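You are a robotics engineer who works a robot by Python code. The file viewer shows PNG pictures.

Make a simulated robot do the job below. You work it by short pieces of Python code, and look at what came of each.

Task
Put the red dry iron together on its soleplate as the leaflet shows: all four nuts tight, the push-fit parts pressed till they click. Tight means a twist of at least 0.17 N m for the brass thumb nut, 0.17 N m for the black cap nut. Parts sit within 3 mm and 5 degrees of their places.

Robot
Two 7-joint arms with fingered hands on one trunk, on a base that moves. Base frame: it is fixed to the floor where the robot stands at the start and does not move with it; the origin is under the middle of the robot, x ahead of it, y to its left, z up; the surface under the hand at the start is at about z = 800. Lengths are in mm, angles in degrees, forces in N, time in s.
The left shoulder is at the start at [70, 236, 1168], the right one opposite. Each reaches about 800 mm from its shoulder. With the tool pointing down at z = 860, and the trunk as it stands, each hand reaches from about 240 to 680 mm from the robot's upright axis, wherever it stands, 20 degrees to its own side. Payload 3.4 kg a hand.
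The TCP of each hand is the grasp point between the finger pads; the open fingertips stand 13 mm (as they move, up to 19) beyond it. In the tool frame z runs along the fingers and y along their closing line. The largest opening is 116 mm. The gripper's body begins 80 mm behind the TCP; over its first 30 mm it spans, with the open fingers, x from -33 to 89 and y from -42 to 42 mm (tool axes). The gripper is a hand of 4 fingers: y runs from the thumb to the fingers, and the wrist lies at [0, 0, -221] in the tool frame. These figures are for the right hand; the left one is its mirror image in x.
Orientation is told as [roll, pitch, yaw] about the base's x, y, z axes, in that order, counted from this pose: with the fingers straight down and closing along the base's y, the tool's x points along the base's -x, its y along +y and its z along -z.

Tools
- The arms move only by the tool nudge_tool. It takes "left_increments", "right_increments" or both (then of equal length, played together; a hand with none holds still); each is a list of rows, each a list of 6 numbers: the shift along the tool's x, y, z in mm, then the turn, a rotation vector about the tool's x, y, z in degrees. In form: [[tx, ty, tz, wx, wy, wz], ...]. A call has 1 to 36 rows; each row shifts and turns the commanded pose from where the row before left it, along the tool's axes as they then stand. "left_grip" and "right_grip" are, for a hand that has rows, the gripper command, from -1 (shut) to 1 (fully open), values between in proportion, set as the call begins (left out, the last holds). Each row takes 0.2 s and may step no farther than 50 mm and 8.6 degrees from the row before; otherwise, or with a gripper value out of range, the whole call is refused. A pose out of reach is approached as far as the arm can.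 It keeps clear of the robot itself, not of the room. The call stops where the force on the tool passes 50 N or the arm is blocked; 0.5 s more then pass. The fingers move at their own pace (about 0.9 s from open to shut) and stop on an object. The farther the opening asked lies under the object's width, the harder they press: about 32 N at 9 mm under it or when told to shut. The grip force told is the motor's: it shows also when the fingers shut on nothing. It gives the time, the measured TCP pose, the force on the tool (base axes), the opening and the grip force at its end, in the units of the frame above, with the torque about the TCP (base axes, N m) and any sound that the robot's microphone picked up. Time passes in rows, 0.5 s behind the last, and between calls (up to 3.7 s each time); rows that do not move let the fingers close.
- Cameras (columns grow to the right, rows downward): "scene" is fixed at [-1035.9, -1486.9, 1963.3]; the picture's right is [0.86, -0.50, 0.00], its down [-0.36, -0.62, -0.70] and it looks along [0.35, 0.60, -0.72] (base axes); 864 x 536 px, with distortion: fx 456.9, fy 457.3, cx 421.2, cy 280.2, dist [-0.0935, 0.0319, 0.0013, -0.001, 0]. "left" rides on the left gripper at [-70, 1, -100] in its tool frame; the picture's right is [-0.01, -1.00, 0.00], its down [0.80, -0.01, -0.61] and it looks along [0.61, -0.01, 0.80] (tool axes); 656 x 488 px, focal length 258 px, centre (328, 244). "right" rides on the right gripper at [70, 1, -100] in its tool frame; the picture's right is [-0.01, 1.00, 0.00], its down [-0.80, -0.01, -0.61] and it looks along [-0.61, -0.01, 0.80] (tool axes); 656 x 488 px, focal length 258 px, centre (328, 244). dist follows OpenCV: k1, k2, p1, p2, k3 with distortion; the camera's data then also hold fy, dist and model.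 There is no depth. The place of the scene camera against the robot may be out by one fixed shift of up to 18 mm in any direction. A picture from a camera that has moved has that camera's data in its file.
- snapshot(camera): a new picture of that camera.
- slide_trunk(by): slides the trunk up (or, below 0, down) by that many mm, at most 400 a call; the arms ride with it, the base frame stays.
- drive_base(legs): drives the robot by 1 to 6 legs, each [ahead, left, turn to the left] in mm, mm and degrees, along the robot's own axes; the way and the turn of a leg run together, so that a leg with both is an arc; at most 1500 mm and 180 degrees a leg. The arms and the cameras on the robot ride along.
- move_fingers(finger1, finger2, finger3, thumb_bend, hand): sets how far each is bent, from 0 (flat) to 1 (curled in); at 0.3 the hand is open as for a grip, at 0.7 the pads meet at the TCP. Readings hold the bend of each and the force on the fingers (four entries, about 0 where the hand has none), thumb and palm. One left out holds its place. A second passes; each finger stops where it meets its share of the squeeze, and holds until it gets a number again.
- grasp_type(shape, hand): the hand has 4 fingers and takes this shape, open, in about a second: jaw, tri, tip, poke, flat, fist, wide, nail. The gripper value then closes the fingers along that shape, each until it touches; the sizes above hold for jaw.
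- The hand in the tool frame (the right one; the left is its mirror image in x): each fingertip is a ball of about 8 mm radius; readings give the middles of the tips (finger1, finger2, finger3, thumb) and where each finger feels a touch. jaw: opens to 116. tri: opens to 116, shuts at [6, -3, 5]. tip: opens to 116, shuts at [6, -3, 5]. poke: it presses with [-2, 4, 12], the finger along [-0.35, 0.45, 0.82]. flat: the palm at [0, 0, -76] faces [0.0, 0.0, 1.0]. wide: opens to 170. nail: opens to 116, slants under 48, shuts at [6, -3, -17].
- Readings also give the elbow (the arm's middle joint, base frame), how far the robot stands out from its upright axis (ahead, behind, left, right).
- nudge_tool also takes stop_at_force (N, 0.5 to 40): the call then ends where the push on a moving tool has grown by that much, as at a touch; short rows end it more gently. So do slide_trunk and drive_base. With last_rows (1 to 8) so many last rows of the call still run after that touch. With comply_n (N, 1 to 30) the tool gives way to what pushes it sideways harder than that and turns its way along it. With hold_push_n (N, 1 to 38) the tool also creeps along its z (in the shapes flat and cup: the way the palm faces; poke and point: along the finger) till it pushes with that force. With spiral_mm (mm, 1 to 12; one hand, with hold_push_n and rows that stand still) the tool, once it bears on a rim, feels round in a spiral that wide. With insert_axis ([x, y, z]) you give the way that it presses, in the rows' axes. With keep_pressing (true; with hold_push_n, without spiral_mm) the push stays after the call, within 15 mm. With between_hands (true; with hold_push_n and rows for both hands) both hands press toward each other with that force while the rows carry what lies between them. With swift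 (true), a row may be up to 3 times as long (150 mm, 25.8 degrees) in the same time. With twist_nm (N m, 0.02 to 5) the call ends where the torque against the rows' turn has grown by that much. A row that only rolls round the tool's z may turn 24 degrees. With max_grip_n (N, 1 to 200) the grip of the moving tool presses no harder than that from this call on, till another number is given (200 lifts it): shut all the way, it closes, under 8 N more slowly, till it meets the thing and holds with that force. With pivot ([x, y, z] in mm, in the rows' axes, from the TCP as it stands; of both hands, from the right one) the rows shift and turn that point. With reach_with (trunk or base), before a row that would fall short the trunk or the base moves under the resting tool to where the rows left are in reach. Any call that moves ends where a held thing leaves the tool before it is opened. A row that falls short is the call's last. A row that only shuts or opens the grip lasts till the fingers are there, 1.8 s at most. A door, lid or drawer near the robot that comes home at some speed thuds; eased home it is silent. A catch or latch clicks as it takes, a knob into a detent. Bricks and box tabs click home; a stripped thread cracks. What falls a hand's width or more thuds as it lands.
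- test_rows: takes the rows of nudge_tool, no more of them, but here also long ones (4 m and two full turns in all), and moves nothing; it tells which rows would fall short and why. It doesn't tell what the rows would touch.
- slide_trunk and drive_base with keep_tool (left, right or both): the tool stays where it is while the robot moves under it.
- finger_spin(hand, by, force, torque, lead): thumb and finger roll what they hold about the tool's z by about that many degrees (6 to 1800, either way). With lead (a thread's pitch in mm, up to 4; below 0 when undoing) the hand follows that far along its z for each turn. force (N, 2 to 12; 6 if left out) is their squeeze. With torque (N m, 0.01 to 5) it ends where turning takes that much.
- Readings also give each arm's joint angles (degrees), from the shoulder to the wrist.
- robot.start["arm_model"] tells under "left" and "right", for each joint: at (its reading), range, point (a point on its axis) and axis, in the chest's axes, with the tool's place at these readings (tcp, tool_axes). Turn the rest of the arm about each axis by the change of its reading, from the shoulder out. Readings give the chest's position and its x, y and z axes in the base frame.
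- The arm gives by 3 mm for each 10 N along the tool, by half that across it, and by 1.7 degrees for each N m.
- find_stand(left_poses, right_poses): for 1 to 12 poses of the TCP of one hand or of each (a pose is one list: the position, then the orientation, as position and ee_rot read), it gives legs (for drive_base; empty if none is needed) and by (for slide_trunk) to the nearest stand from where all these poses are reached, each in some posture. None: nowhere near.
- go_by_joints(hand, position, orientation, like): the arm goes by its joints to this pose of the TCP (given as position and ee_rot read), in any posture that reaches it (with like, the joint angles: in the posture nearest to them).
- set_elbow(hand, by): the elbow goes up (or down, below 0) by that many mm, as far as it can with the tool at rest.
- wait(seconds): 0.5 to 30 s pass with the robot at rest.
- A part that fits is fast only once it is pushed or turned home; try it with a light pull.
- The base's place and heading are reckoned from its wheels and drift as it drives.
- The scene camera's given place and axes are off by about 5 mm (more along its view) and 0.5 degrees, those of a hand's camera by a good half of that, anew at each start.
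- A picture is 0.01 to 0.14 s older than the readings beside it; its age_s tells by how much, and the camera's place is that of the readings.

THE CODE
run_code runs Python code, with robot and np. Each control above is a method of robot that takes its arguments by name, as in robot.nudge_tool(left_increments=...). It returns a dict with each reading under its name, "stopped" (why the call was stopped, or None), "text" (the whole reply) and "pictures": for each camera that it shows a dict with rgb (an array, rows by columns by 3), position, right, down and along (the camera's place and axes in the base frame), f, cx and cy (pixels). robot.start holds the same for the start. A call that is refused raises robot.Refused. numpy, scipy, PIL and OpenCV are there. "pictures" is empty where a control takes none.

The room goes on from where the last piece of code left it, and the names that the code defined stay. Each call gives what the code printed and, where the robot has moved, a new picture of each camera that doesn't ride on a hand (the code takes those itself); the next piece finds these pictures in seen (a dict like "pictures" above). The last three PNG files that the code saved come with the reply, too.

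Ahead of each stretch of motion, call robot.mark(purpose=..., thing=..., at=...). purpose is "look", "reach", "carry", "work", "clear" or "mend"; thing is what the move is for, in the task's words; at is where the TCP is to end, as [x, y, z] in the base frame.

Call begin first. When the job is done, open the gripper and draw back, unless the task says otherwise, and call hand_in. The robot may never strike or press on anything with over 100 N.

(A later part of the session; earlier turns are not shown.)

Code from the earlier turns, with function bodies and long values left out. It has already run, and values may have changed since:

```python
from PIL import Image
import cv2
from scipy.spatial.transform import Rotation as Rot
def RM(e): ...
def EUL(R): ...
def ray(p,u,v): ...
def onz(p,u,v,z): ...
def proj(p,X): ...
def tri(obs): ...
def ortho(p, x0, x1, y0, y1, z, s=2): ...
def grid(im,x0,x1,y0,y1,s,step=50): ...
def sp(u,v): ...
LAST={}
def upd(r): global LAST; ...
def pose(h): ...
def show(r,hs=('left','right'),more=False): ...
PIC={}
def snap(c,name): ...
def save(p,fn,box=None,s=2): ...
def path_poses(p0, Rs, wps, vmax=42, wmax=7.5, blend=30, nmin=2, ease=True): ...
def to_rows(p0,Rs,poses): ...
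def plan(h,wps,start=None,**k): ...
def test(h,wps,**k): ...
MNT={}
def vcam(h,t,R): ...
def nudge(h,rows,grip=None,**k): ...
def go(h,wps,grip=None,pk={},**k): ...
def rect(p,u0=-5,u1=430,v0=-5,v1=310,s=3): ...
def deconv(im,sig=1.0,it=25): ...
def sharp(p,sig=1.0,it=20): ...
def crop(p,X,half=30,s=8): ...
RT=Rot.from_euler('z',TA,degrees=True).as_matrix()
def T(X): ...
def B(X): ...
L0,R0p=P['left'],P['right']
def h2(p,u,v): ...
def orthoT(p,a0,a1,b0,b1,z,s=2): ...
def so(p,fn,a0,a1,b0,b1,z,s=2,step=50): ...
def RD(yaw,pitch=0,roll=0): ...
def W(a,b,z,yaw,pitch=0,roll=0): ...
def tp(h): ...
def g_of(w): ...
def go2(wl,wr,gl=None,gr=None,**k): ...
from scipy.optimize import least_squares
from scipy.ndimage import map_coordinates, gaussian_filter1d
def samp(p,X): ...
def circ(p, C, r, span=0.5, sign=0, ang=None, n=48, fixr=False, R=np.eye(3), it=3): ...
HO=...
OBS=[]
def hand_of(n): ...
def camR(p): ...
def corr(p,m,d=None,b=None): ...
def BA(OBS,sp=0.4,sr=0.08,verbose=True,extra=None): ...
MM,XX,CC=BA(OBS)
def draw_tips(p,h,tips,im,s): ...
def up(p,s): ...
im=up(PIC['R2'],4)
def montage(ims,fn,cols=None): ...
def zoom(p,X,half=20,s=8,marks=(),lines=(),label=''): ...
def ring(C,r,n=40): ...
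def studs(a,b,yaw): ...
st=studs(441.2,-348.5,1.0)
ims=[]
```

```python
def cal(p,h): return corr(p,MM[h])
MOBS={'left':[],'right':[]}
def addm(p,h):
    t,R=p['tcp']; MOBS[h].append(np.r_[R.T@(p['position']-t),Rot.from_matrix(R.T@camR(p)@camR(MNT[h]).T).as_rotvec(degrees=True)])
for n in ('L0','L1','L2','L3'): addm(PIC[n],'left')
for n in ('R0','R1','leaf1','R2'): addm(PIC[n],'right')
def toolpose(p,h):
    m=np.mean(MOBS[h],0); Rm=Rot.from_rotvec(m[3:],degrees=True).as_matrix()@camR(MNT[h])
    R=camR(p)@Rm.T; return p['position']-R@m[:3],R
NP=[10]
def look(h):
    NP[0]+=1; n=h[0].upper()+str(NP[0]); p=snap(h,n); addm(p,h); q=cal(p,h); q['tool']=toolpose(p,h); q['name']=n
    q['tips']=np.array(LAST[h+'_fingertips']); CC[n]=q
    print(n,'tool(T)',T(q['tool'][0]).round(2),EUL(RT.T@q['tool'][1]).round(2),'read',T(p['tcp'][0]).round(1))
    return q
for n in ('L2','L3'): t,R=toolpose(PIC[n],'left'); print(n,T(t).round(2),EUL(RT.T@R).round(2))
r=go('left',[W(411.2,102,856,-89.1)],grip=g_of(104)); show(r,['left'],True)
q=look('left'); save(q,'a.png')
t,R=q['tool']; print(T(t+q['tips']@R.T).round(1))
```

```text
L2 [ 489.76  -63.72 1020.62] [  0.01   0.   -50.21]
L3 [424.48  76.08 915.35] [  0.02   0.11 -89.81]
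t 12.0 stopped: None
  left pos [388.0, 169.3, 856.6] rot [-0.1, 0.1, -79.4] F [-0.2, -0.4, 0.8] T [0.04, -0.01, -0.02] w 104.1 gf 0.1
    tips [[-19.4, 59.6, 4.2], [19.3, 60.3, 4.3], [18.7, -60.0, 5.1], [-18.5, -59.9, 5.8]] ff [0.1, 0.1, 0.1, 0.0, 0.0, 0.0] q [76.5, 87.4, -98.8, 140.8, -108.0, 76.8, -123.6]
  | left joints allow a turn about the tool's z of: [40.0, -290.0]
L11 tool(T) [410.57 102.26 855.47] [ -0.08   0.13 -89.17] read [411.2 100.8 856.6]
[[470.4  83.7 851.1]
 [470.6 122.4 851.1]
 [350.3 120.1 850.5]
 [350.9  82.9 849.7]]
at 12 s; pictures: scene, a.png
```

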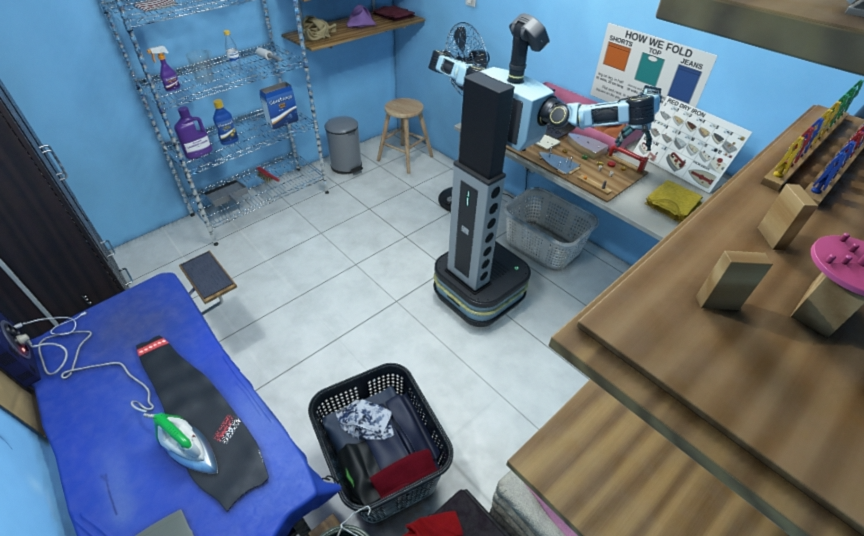

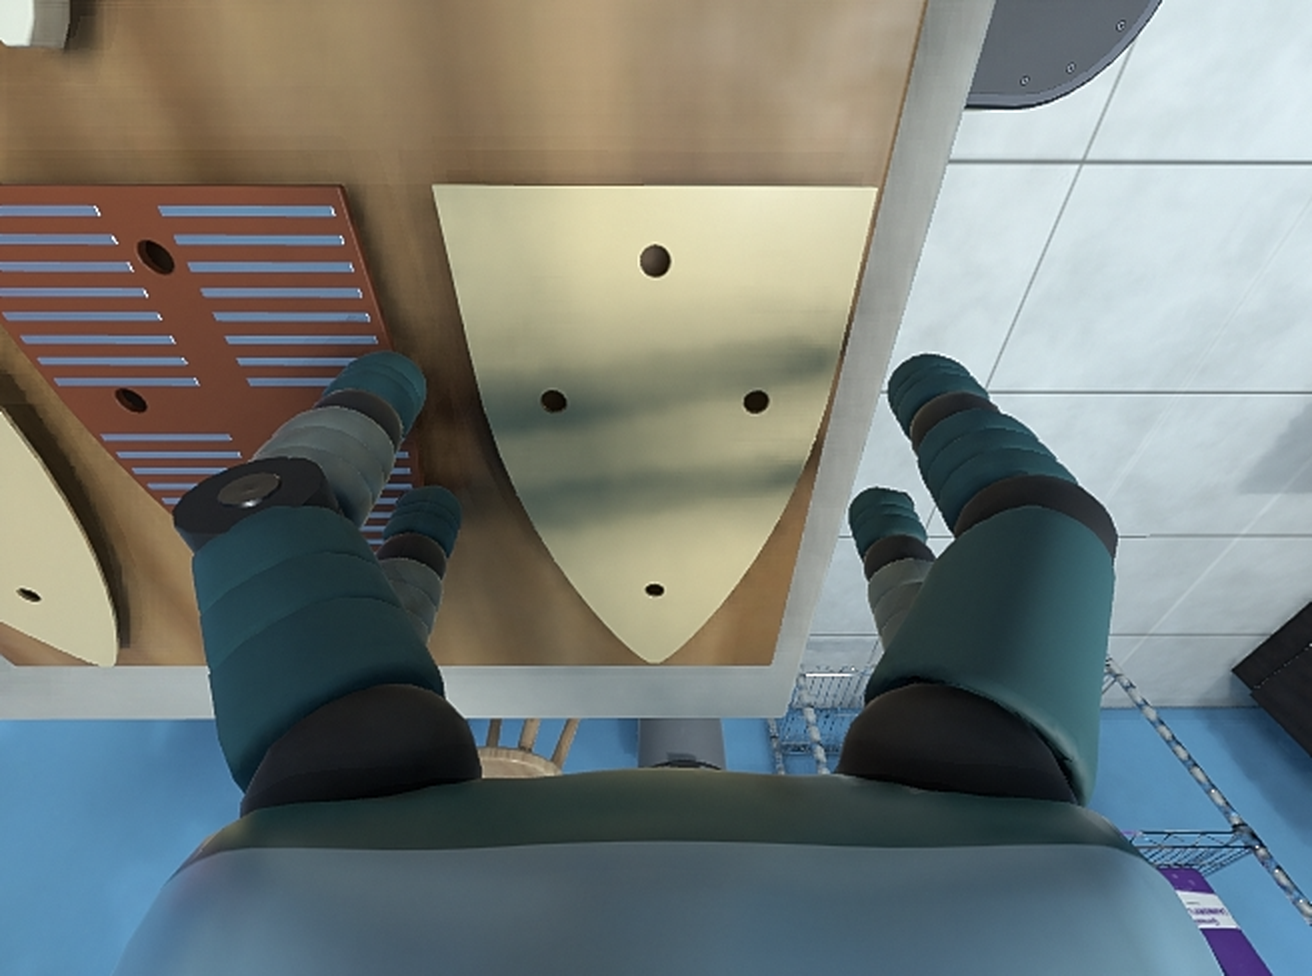

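```python
def addobs(q,keys,sig=None):
    for k in keys:
        r=HO[k][1] if k in HO else 3.7
        C,rr,e=circ(q,XX[k],r,0.5,1)
        OBS.append((k,q['name'],proj(q,C),sig or (0.2 if q['name'][0]=='L' else 0.35)))
        print(k,T(C).round(2),round(rr,2),round(e,2))
def reBA(**k):
    global MM,XX
    MM,X,C=BA(OBS,**k); XX.update(X)
    for n in C:
        for key in ('tool','name','tips'):
            if n in CC and key in CC[n]: C[n][key]=CC[n][key]
        CC[n]=C[n]
addobs(q,['m1r','m1f','m1n','m1t','elr','eln','m2t'])
reBA()
for k in XX:
    if k[:2] in('m1','el','m2'): print(k,T(XX[k]).round(1))
print('board',[T(tri(o)[0]).round(1) for o in ([h2(CC['L2'],552,624),h2(CC['L3'],775,607),h2(CC['L11'],771,665),h2(CC['L1'],215,435)],[h2(CC['L2'],103,411),h2(CC['L3'],177,609),h2(CC['L11'],14,664)])])
print('table',T(tri([h2(CC['L2'],535,657),h2(CC['L3'],788,659),h2(CC['L11'],786,718),h2(CC['L1'],167,447)])[0]))
save(q,'a.png',(0,60,260,350),5)
```

```text
m1r [411.91  63.57 825.23] 3.66 0.03
m1f [440.03 101.7  825.03] 3.51 0.08
m1n [382.48 100.69 825.26] 3.59 0.07
m1t [409.8  179.48 826.13] 3.44 0.06
elr [529.7   64.73 826.85] 3.76 0.03
eln [501.74 103.35 827.44] 2.84 0.29
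m2t [644.67 186.06 826.99] 3.52 0.12
cost 47.819755775444314 90
left [ 0.331  0.372 -1.442  0.15  -0.215  0.148 -0.   ] [0.79 1.1  1.28 0.11 0.11 0.11 0.  ]
right [-1.1    0.695  2.303  0.159 -0.022  0.118  0.   ] [1.3  1.4  1.36 0.2  0.16 0.15 0.  ]
base [-0.92 -0.05  0.13  0.02  0.02  0.34]
L0 [-0.02 -0.03  0.02 -0.04  0.02  0.04]
L1 [ 0.1   0.06  0.48  0.09  0.01 -0.04]
L11 [-0.18  0.18  0.34  0.05  0.03 -0.07]
L2 [-0.31  0.02 -0.13 -0.03  0.04 -0.  ]
L3 [ 0.38 -0.33 -0.66 -0.09 -0.04  0.05]
R0 [ 0.01  0.03 -0.    0.04  0.01 -0.03]
R1 [-0.16 -0.07 -0.09 -0.02  0.03 -0.02]
R2 [ 0.18  0.15  0.03  0.01 -0.04  0.04]
elf [558.9 103.5 826.2]
eln [501.  102.1 827.5]
elr [530.6  65.3 825.8]
elt [528.7 182.9 826.6]
m1f [440.2 102.9 824. ]
m1n [382.1 101.8 824.3]
m1r [411.8  64.2 824.6]
m1t [409.8 182.2 824.4]
m2f [678.1 108.6 825.7]
m2n [620.5 107.8 825.3]
m2r [649.9  70.3 825.5]
m2t [647.9 188.3 825.1]
board [array([352.2, 250.8, 810.2]), array([711.1, 252.6, 813.1])]
table [331.97927843 315.45088309 801.96350225]
at 12 s; pictures: a.png
```

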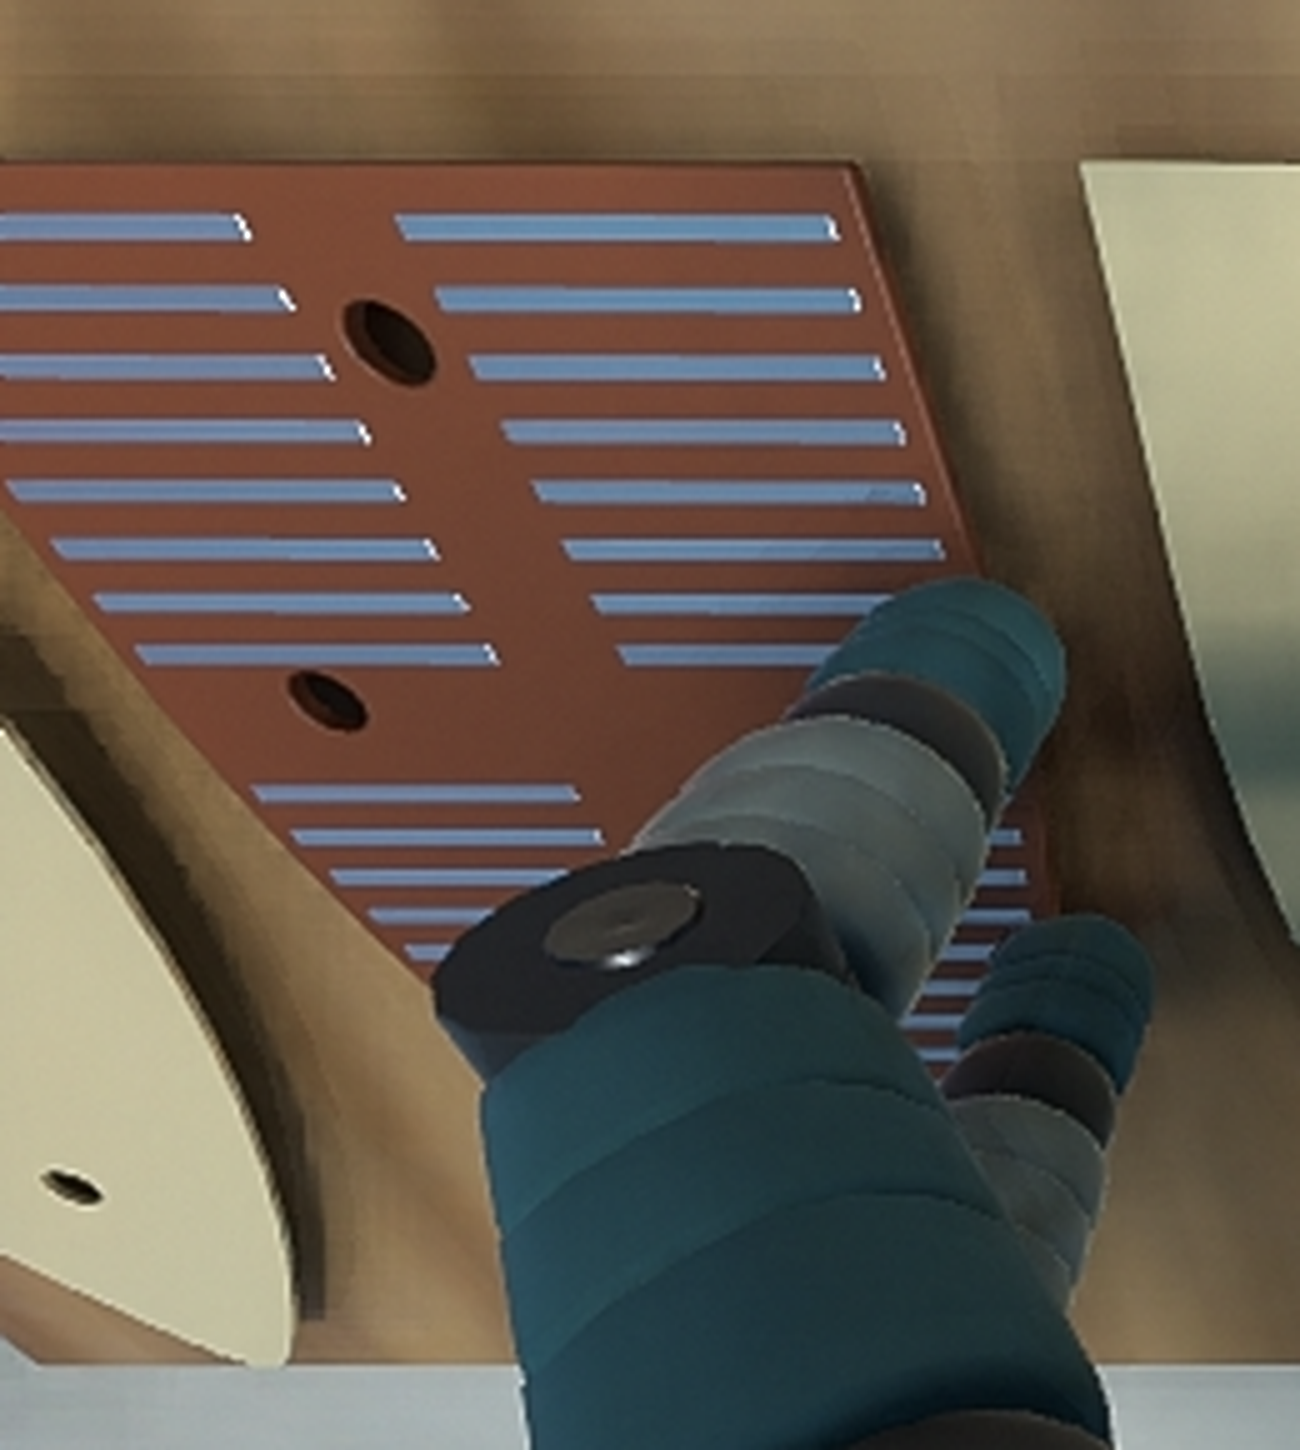

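```python
OBS=[o for o in OBS if not(o[0]=='eln' and o[1]=='L11')]
reBA(verbose=False); print(MM)
for k in XX:
    if k[:2] in('m1','el','m2'): print(k,T(XX[k]).round(1))
CUR={}
def rel(h,d,yaw=0,grip=None,start=None,pk={},**k):
    # shift d (table axes) and turn about the vertical, relative to the commanded pose
    p,R=pose(h)
    return nudge(h,plan(h,[(p+B(d),Rot.from_euler('z',yaw,degrees=True).as_matrix()@R)],**pk),grip,**k)
def hold(h,n=3,grip=None,**k): return nudge(h,[[0]*6]*n,grip,**k)
t=T(q['tool'][0])
r=rel('left',[411.1-t[0],102.3-t[1],828.3-t[2]],pk=dict(vmax=8),stop_at_force=5); show(r,['left'],True)
if not r['stopped']:
    r=hold('left',1,grip=g_of(88),max_grip_n=12); show(r,['left'],True)
q=look('left'); save(q,'a.png')
```

```text
{'left': array([ 0.5585356 ,  0.64055495, -1.35226709,  0.1904523 , -0.24597252,  0.12739338, -0.00005859]), 'right': array([-1.18324615,  0.60014041,  2.34404293,  0.15987944, -0.02665079,  0.11039752,  0.00003488])}
elf [558.9 103.7 826.1]
eln [501.  102.5 826.3]
elr [530.6  65.5 825.8]
elt [528.7 183.2 826.4]
m1f [440.1 103.1 823.9]
m1n [381.8 102.3 823.7]
m1r [411.6  64.5 824.2]
m1t [409.7 182.5 824.3]
m2f [678.2 108.9 825.6]
m2n [620.5 108.  825.2]
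m2r [650.   70.5 825.4]
m2t [648.  188.5 825.2]
t 13.7 stopped: None
  left pos [387.6, 171.5, 829.1] rot [-0.1, 0.1, -79.4] F [-1.0, -0.1, -0.5] T [-0.02, -0.01, 0.0] w 104.1 gf 0.1
    tips [[-19.4, 59.6, 4.2], [19.3, 60.3, 4.3], [18.7, -60.0, 5.1], [-18.5, -59.9, 5.8]] ff [0.1, 0.0, 0.0, 0.1, 0.0, 0.0] q [73.1, 85.4, -101.0, 138.2, -112.4, 73.1, -122.9]
  | left joints allow a turn about the tool's z of: [50.0, -290.0]
t 14.8 stopped: None
  left pos [387.6, 171.8, 829.4] rot [-0.1, 0.1, -79.4] F [0.5, 1.1, 2.0] T [-0.03, 0.04, 0.01] w 94.6 gf 11.2
    tips [[-18.8, 55.2, 4.8], [19.0, 51.5, 5.2], [18.8, -53.5, 5.5], [-18.9, -55.2, 4.8]] ff [10.8, 9.8, 9.6, 0.0, 10.7, 0.1] q [73.2, 85.4, -100.9, 138.2, -112.3, 73.1, -122.9]
  | left joints allow a turn about the tool's z of: [50.0, -290.0]
L12 tool(T) [410.89 102.36 830.08] [ -0.03   0.09 -89.2 ] read [411.2 103.3 829.4]
at 15 s; pictures: scene, a.png
```

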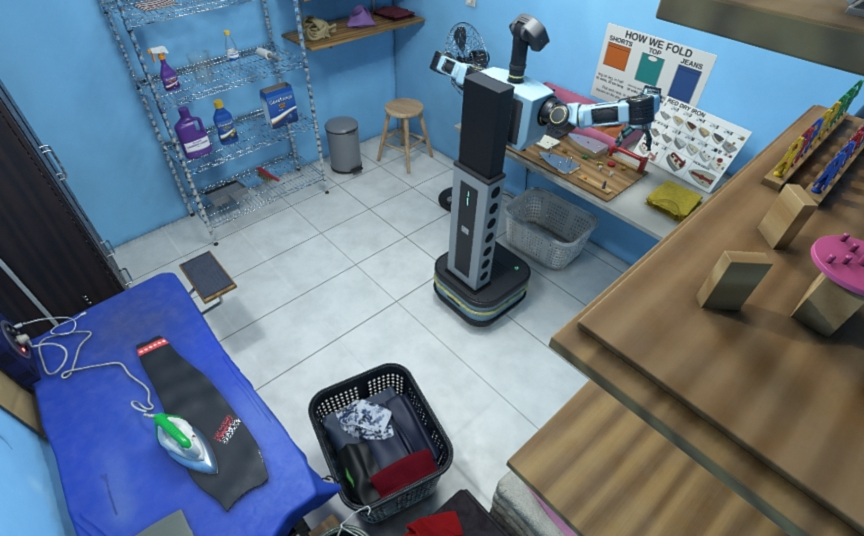

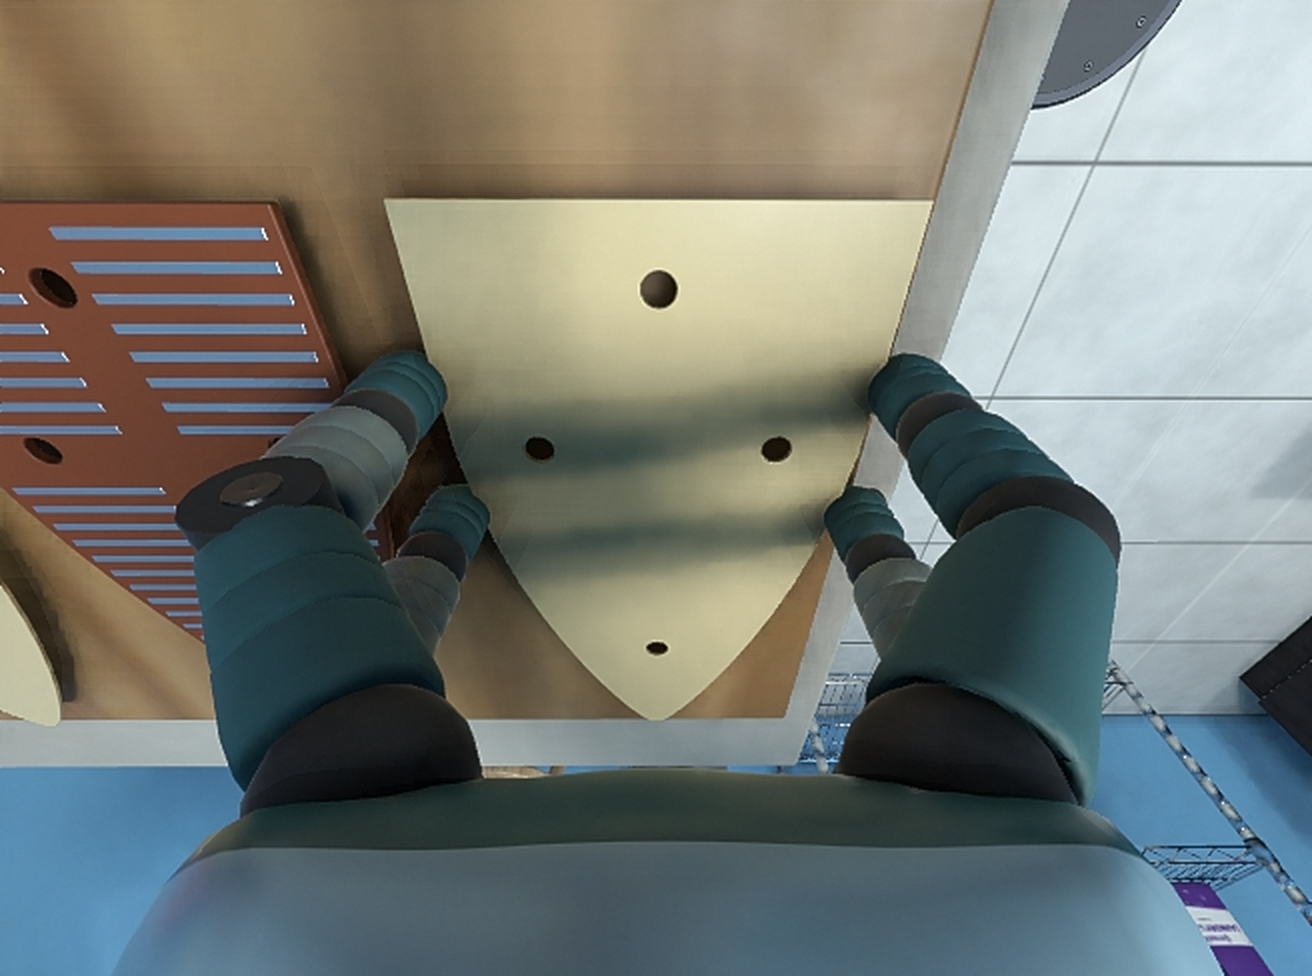

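```python
print(r['text'])
PAT=dict(r=(0,0),f=(29.1,38.1),n=(-29.1,38.1),t=(0,118.0))
def pnp(q,uvs,pat=PAT,x0=None,flat=False):
    # pose of a hole pattern (table axes): a,b,z,yaw,tilt about a, tilt about b
    ks=list(uvs); Pm=np.array([[*pat[k],0] for k in ks]); U=np.array([uvs[k] for k in ks])
    def X(x): return B(x[:3]+Pm@Rot.from_euler('zxy',x[3:6],degrees=True).as_matrix().T)
    s=least_squares(lambda x:np.r_[(proj(q,X(x))-U).ravel()/0.15,x[4:6]/(0.01 if flat else 3)],x0 if x0 is not None else np.r_[T(onz(q,*U[0],q['tool'][0][2]-5)),0,0,0])
    return s.x,dict(zip(ks,X(s.x))),np.abs(s.fun[:-2]).max()*0.15
def holes(q,px,z,r=3.7):
    out={}
    for k,(u,v) in px.items():
        C,rr,e=circ(q,onz(q,u/2-.25,v/2-.25,z),r,0.5,1); out[k]=proj(q,C)
    return out
uv=holes(q,dict(r=(658,289),f=(539,448),n=(776,448),t=(657,648)),824)
x,Xh,e=pnp(q,uv); print(x.round(2),e)
im=up(q,4); q2=dict(q); q2['tcp']=q['tool']; draw_tips(q2,'left',q['tips'],im,4); Image.fromarray(im[640:1200,560:2080]).save('a.png')
```

```text
clock: 14.8
left_position: [387.6, 171.8, 829.4]
left_ee_rot: [-0.1, 0.1, -79.4]
left_force: [0.5, 1.1, 2.0]
left_mean force: [0.25, 0.19, 0.27]
left_torque: [-0.03, 0.04, 0.01]
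left_grip_width: 94.6
left_finger_force: 11.2
left_shape: jaw
left_bend: [0.38, 0.39, 0.39, 0.37]
left_finger forces: [10.8, 9.8, 9.6, 0.0, 10.7, 0.1]
left_fingertips: [[-18.8, 55.2, 4.8], [19.0, 51.5, 5.2], [18.8, -53.5, 5.5], [-18.9, -55.2, 4.8]]
left_touch: [[-18.9, 50.1, 5.1], [17.4, 46.3, 4.5], [18.4, -47.6, 5.9], [-19.0, -49.5, 4.9]]
left_joint angles: [73.2, 85.4, -100.9, 138.2, -112.3, 73.1, -122.9]
left_elbow: [167.8, 359.1, 1149.0]
right_position: [646.1, -452.3, 992.2]
right_ee_rot: [0.2, -0.4, 49.7]
right_force: [0.0, 0.6, -0.5]
right_mean force: [-0.01, 0.04, 0.03]
right_torque: [-0.01, 0.0, 0.03]
right_grip_width: 116.0
right_finger_force: 0.1
right_shape: jaw
right_bend: [0.3, 0.3, 0.3, 0.3]
right_finger forces: [0.0, 0.0, 0.0, 0.0, 0.0, 0.1]
right_fingertips: [[20.0, 65.8, 5.9], [-18.7, 65.4, 5.0], [-18.9, -65.9, 5.2], [19.1, -66.5, 4.8]]
right_joint angles: [-31.1, 116.0, 26.3, 104.0, 110.2, -77.5, -105.4]
right_elbow: [380.6, -600.0, 1270.0]
left joints allow a turn about the tool's z of: [50.0, -290.0]
trunk travel left (down, up): [-675.0, 265.0]
robot x, y, heading: [143.5, -161.1, 9.8]
stands out: [515.0, 263.0, 571.0, 550.0]
chest position: [144.8, -157.4, 1170.3]
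chest axes: [[0.9851, 0.1717, -0.0018], [-0.1717, 0.9851, 0.0001], [0.0017, 0.0002, 1.0]]
[411.33  63.17 824.44   1.06   0.25   0.33] 0.04521908994971114
at 15 s; pictures: a.png
```

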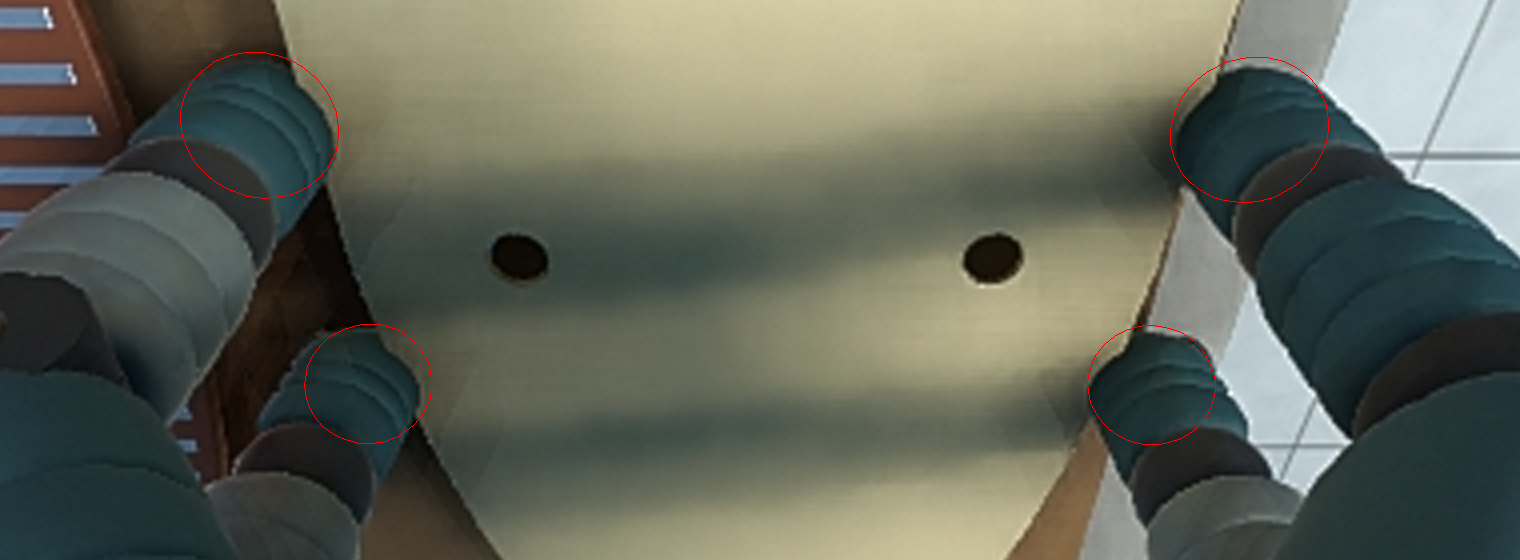

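```python
for k,o in {'tip':[('L0',791,178),('L1',644,358),('R0',1112,349),('L2',875,152)],
 'rn':[('L0',1070,211),('L1',862,413),('R0',770,323),('R2',1183,232)],
 'rf':[('L0',1121,7),('L1',892,289),('R0',779,476),('R1',1002,213)],
 'ttop':[('L0',910,171),('L2',1070,6),('R2',1251,511)],
 'rtop':[('L0',1117,130),('R1',1209,63),('R2',1165,389),('R0',831,446)]}.items():
    X,e=tri([h2(CC[n],u,v) for n,u,v in o]); print(k,T(X).round(1),np.array(e).tolist())
st=studs(441.2,-348.0,1.1)
ims=[]
for k,n in (('t','L2'),('r','R1'),('t','R2'),('r','L0')):
    a=B([*st[k],820]);b=B([*st[k],872]);c=B([*st[k],876])
    ims.append(zoom(CC[n],(a+b)/2,36,9,lines=[ring(a,3),ring(b,3),ring(c,1.5)],label=k+n))
montage(ims,'a.png',2)
```

```text
tip [ 438.7 -170.1  819.5] [[-0.4, 0.8], [-0.0, 0.2], [-0.7, 0.7], [-0.2, -0.4]]
rn [ 386.5 -370.9  820.1] [[-0.3, -0.2], [-0.3, 0.4], [-0.4, 0.7], [0.0, -0.3]]
rf [ 498.5 -368.3  818.1] [[0.3, -0.6], [0.1, -0.2], [0.1, -0.0], [0.3, -0.9]]
ttop [ 439.7 -231.   874.4] [[-0.2, -0.0], [0.3, -0.4], [0.2, -0.1]]
rtop [ 441.2 -348.2  874.1] [[-0.4, 0.4], [-2.1, -1.4], [-0.0, 0.8], [0.6, 0.8]]
at 15 s; pictures: a.png
```

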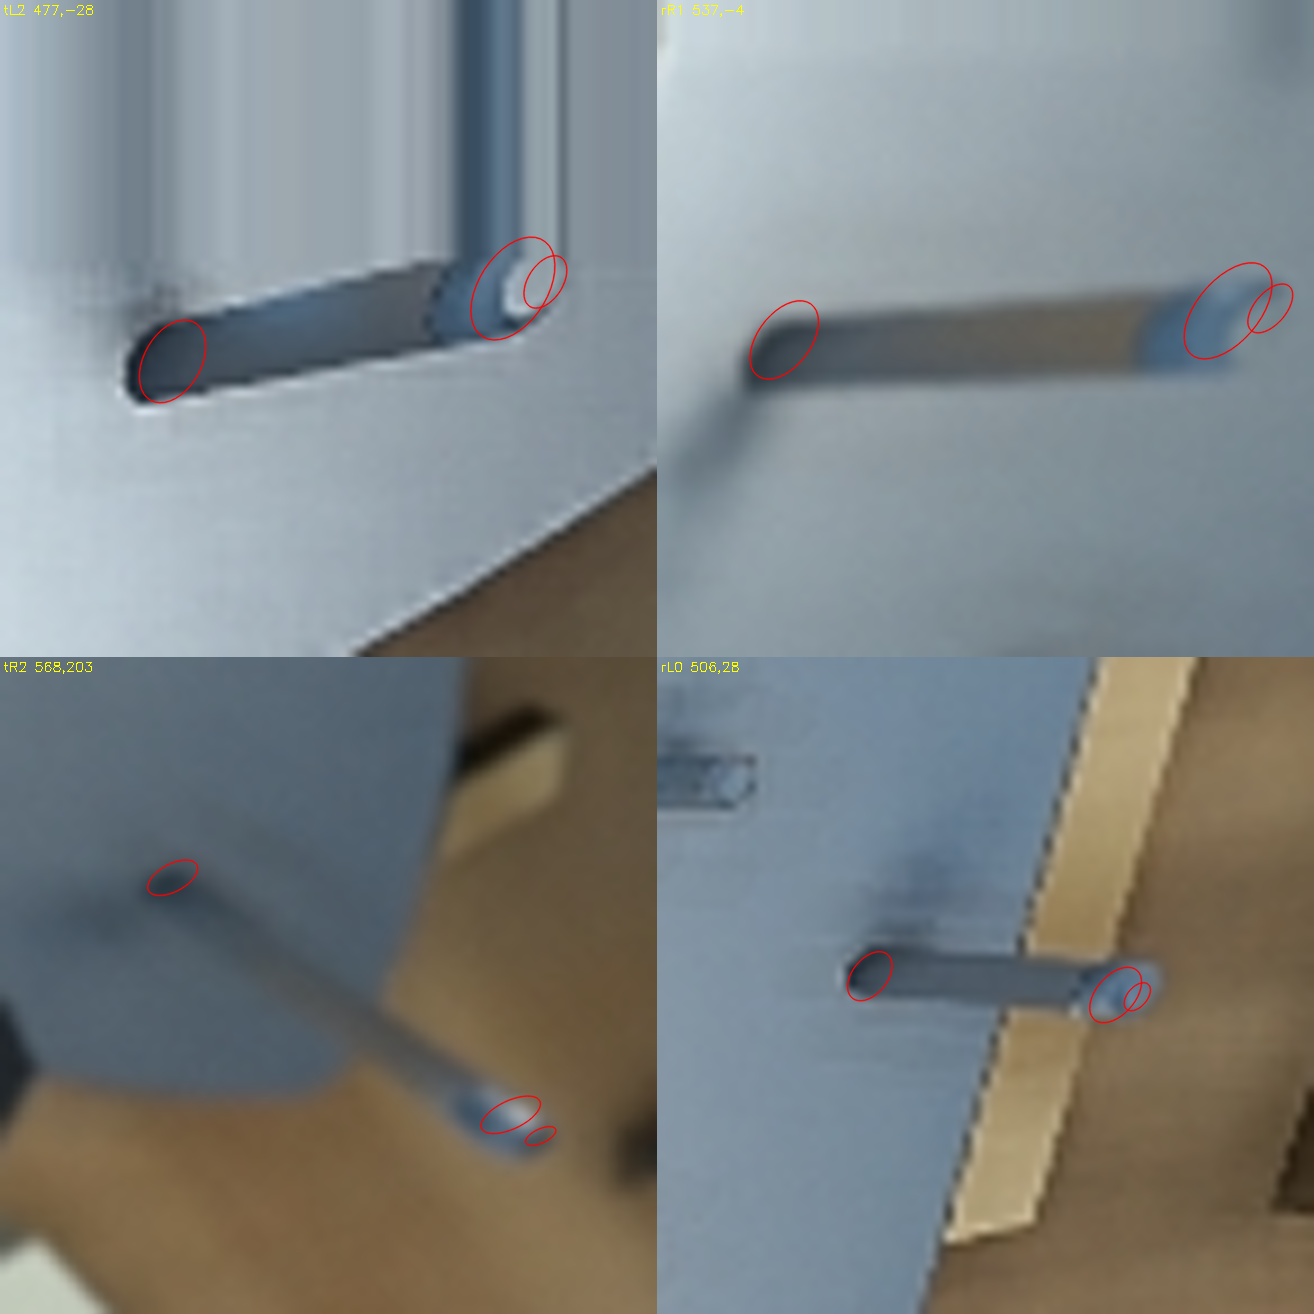

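```python
def goc(h,wps,q=None,**k):
    # like go, but counted from the camera-derived tool pose when a fresh picture is given
    st=q['tool'] if q is not None else pose(h)
    pk=k.pop('pk',{}); grip=k.pop('grip',None)
    return nudge(h,plan(h,wps,start=st,**pk),grip,**k)
robot.mark(purpose='carry',thing='first mica sheet',at=B([441.6,-309.1,829]).round().tolist())
r=goc('left',[W(411,102,850,-89.2),W(414,70,905,-89.2),W(441.6,-270,905,-89.1),W(441.6,-309.1,889,-89.1)],q,pk=dict(vmax=34,blend=20)); show(r,['left'],True)
q=look('left'); save(q,'a.png'); save(look('right'),'b.png')
```

```text
t 15.8 stopped: stopped in row 3 (left hand): the held thing left the tool; the commanded pose is now the measured one
  left pos [389.5, 164.7, 849.1] rot [0.1, -0.3, -79.3] F [0.2, 0.4, 0.5] T [-0.03, 0.0, -0.01] w 85.7 gf 0.1
    tips [[-19.2, 51.7, 4.1], [19.0, 50.5, 5.1], [18.7, -51.9, 4.8], [-18.6, -51.7, 4.0]] ff [0.0, 0.0, 0.0, 0.0, 0.0, 0.0] q [73.8, 86.5, -97.2, 140.5, -109.2, 75.8, -122.8]
  | left joints allow a turn about the tool's z of: [50.0, -290.0]
  | stopped in row 3 (left hand): the held thing left the tool; the commanded pose is now the measured one
L13 tool(T) [410.8   98.58 850.07] [  0.21  -0.28 -89.22] read [411.8  96.  849.1]
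R14 tool(T) [ 558.61 -554.8   990.96] [ 0.24 -0.25 39.97] read [ 559.9 -555.6  992.2]
at 16 s; pictures: scene, a.png, b.png
```

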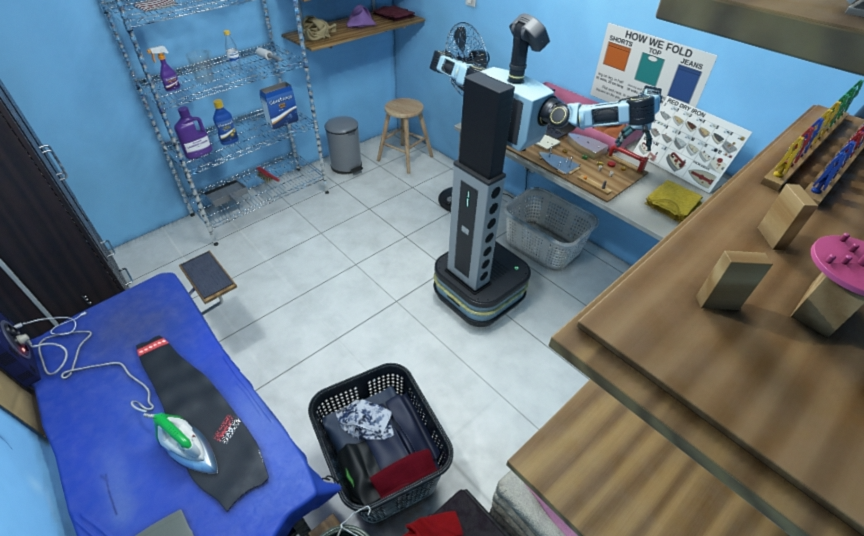

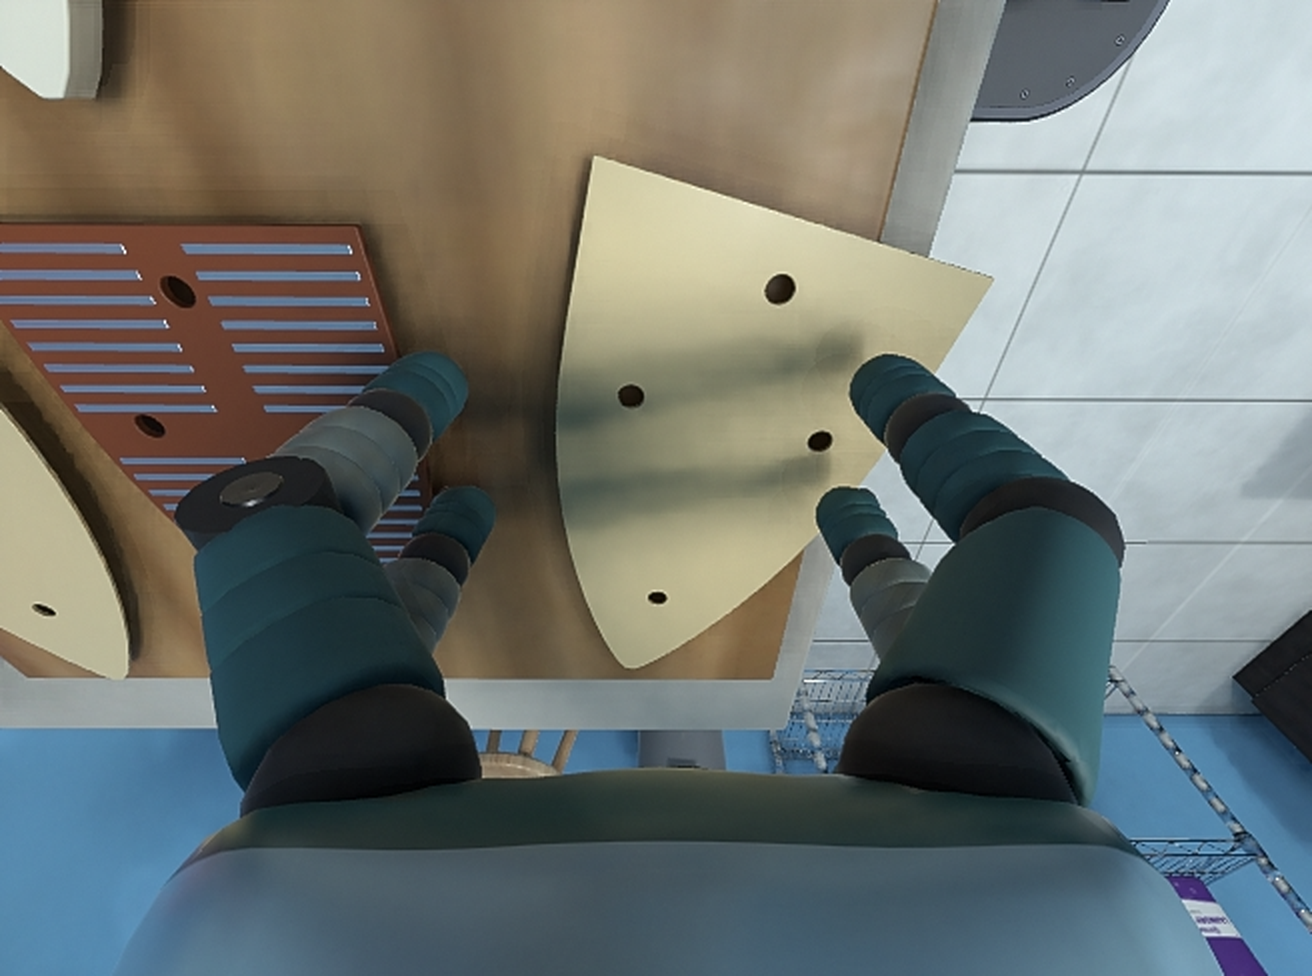

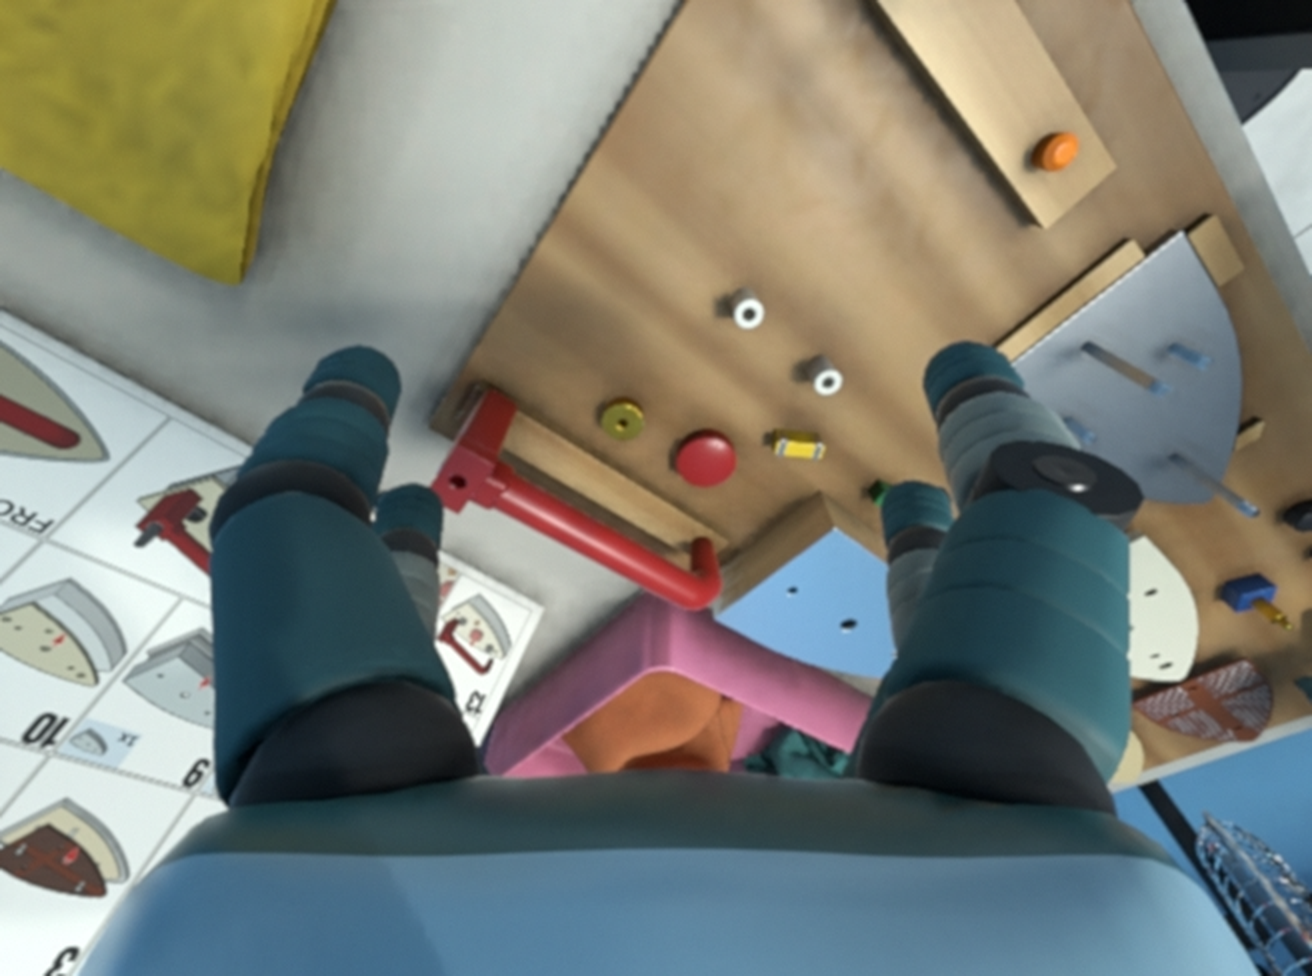

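```python
uv=holes(q,dict(r=(780,289),f=(631,396),n=(819,440),t=(657,597)),824)
x,Xh,e=pnp(q,uv); print(x.round(2),e)
so(q,'a.png',320,500,20,250,824.3,4.5,10)
def ontool(q,u,v,xplane):
    t,R=q['tool']; o=R.T@(q['position']-t); d=R.T@ray(q,u,v); return o+d*(xplane-o[0])/d[0]
# the near pair of fingers, unwarped into their own plane
def planeview(q,xp,y0=-90,y1=90,z0=-60,z1=20,s=7):
    t,R=q['tool']; Y,Z=np.meshgrid(np.arange(y1,y0,-1/s),np.arange(z0,z1,1/s))
    uv=proj(q,t+np.stack([np.full_like(Y,xp),Y,Z],-1)@R.T).astype(np.float32)
    im=cv2.remap(q['rgb'],uv[...,0],uv[...,1],cv2.INTER_CUBIC)
    for y in range(y0,y1,10):
        for z in range(z0,z1,10): cv2.drawMarker(im,(int((y1-y)*s),int((z-z0)*s)),(255,255,0) if y and z else (255,0,0),cv2.MARKER_CROSS,5,1)
    return im
montage([planeview(CC['L12'],-19),planeview(CC['L12'],19)],'b.png',1)
```

```text
[380.74  66.33 819.51 -13.8    0.05  -0.19] 0.04928312998362117
at 16 s; pictures: a.png, b.png
```

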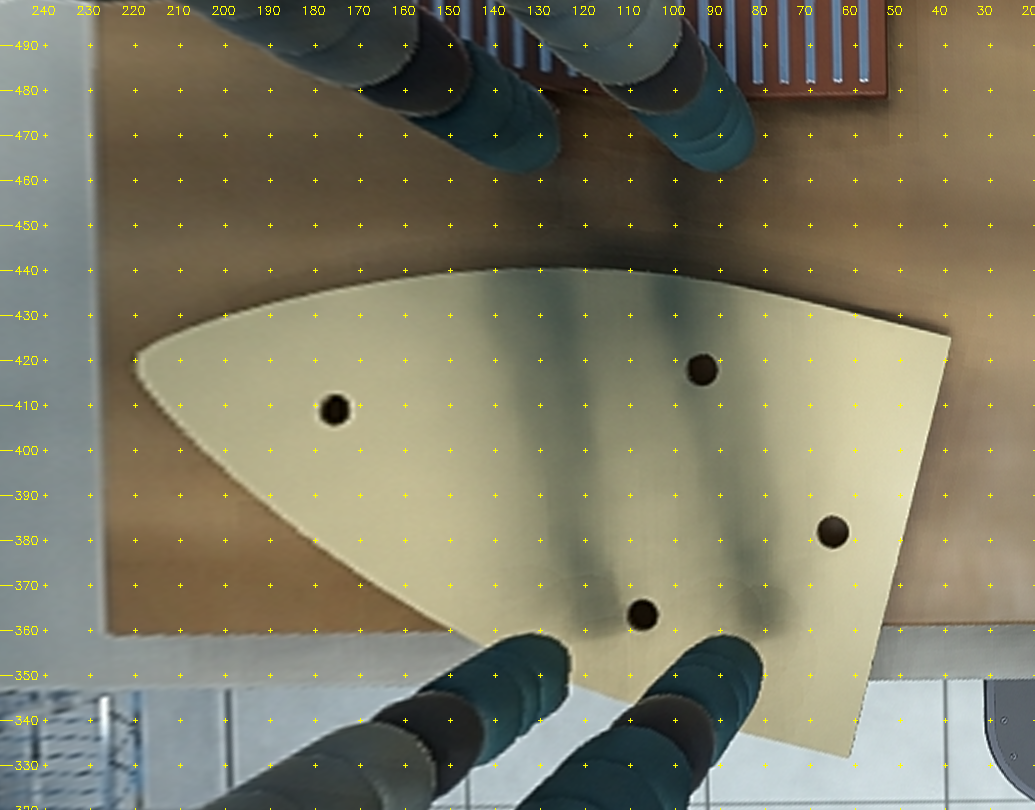

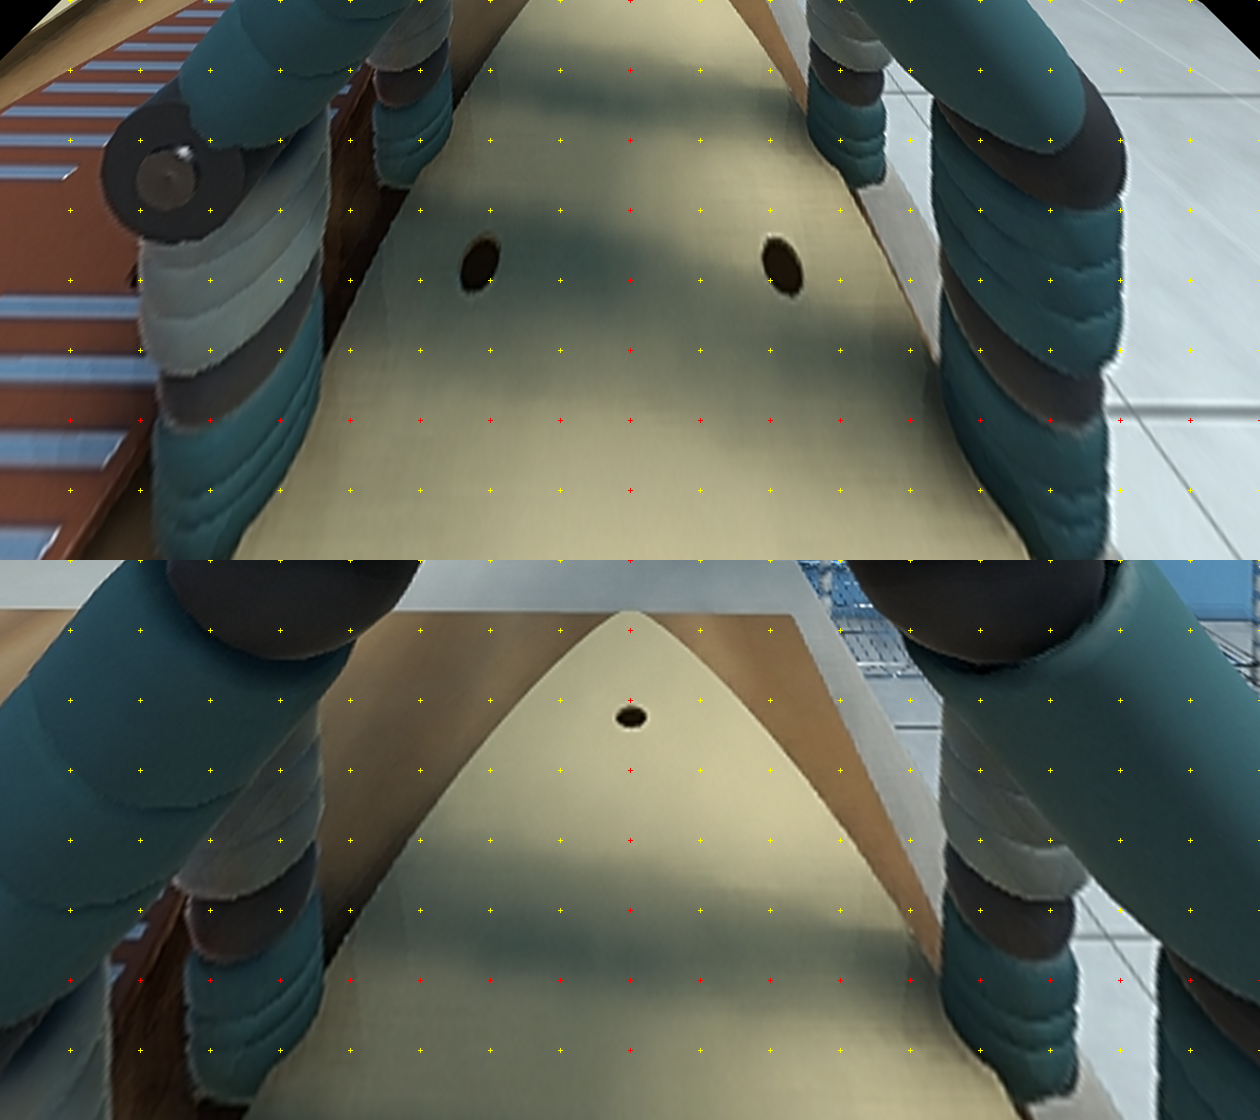

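```python
r=upd(robot.snapshot(camera='left')); show(r,['left'],True)
def snap(c,name):
    r=robot.snapshot(camera=c); p=r['pictures'][c]; PIC[name]=p
    if c+'_position' in r: upd(r)
    p['tcp']=None if c=='scene' else pose(c)
    return p
MOBS['left'].pop()
q=look('left'); save(q,'b.png')
def holesX(q,Xs,r=3.7):
    return {k:proj(q,circ(q,X,r,0.5,1)[0]) for k,X in Xs.items()}
so(q,'a.png',320,560,20,250,824.3,4.5,10)
```

```text
Traceback (most recent call last):
  File "code23", line 2, in <module>
    r=upd(robot.snapshot(camera='left')); show(r,['left'],True)
                                          ~~~~^^^^^^^^^^^^^^^^^
  File "code4", line 9, in show
    print('t',r['clock'],'stopped:',r['stopped'])
              ~^^^^^^^^^
KeyError: 'clock'
at 16 s; pictures: none, as the robot has not moved
```

```python
print(r.keys(), r['text'][:600])
LAST={'left_position':PIC['L13']['tcp'][0],'left_ee_rot':EUL(PIC['L13']['tcp'][1]),'right_position':PIC['R14']['tcp'][0],'right_ee_rot':EUL(PIC['R14']['tcp'][1]),'left_fingertips':CC['L13']['tips'],'right_fingertips':CC['R14']['tips']}
MOBS['left'].pop()
q=look('left'); save(q,'b.png'); MOBS['left'].pop()
print(q['position'],CC['L13']['position'],q['age_s'],CC['L13']['age_s'])
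def holesX(q,Xs,r=3.7):
    return {k:proj(q,circ(q,X,r,0.5,1)[0]) for k,X in Xs.items()}
so(q,'a.png',320,560,20,250,824.3,4.5,10)
```

```text
dict_keys(['stopped', 'text', 'taken', 'pictures']) taken
L15 tool(T) [410.8   98.58 850.07] [  0.21  -0.28 -89.22] read [411.8  96.  849.1]
[400.70662753  98.89354516 952.16365195] [400.70662753  98.89354516 952.16365195] 0.122 0.122
at 16 s; pictures: b.png, a.png
```

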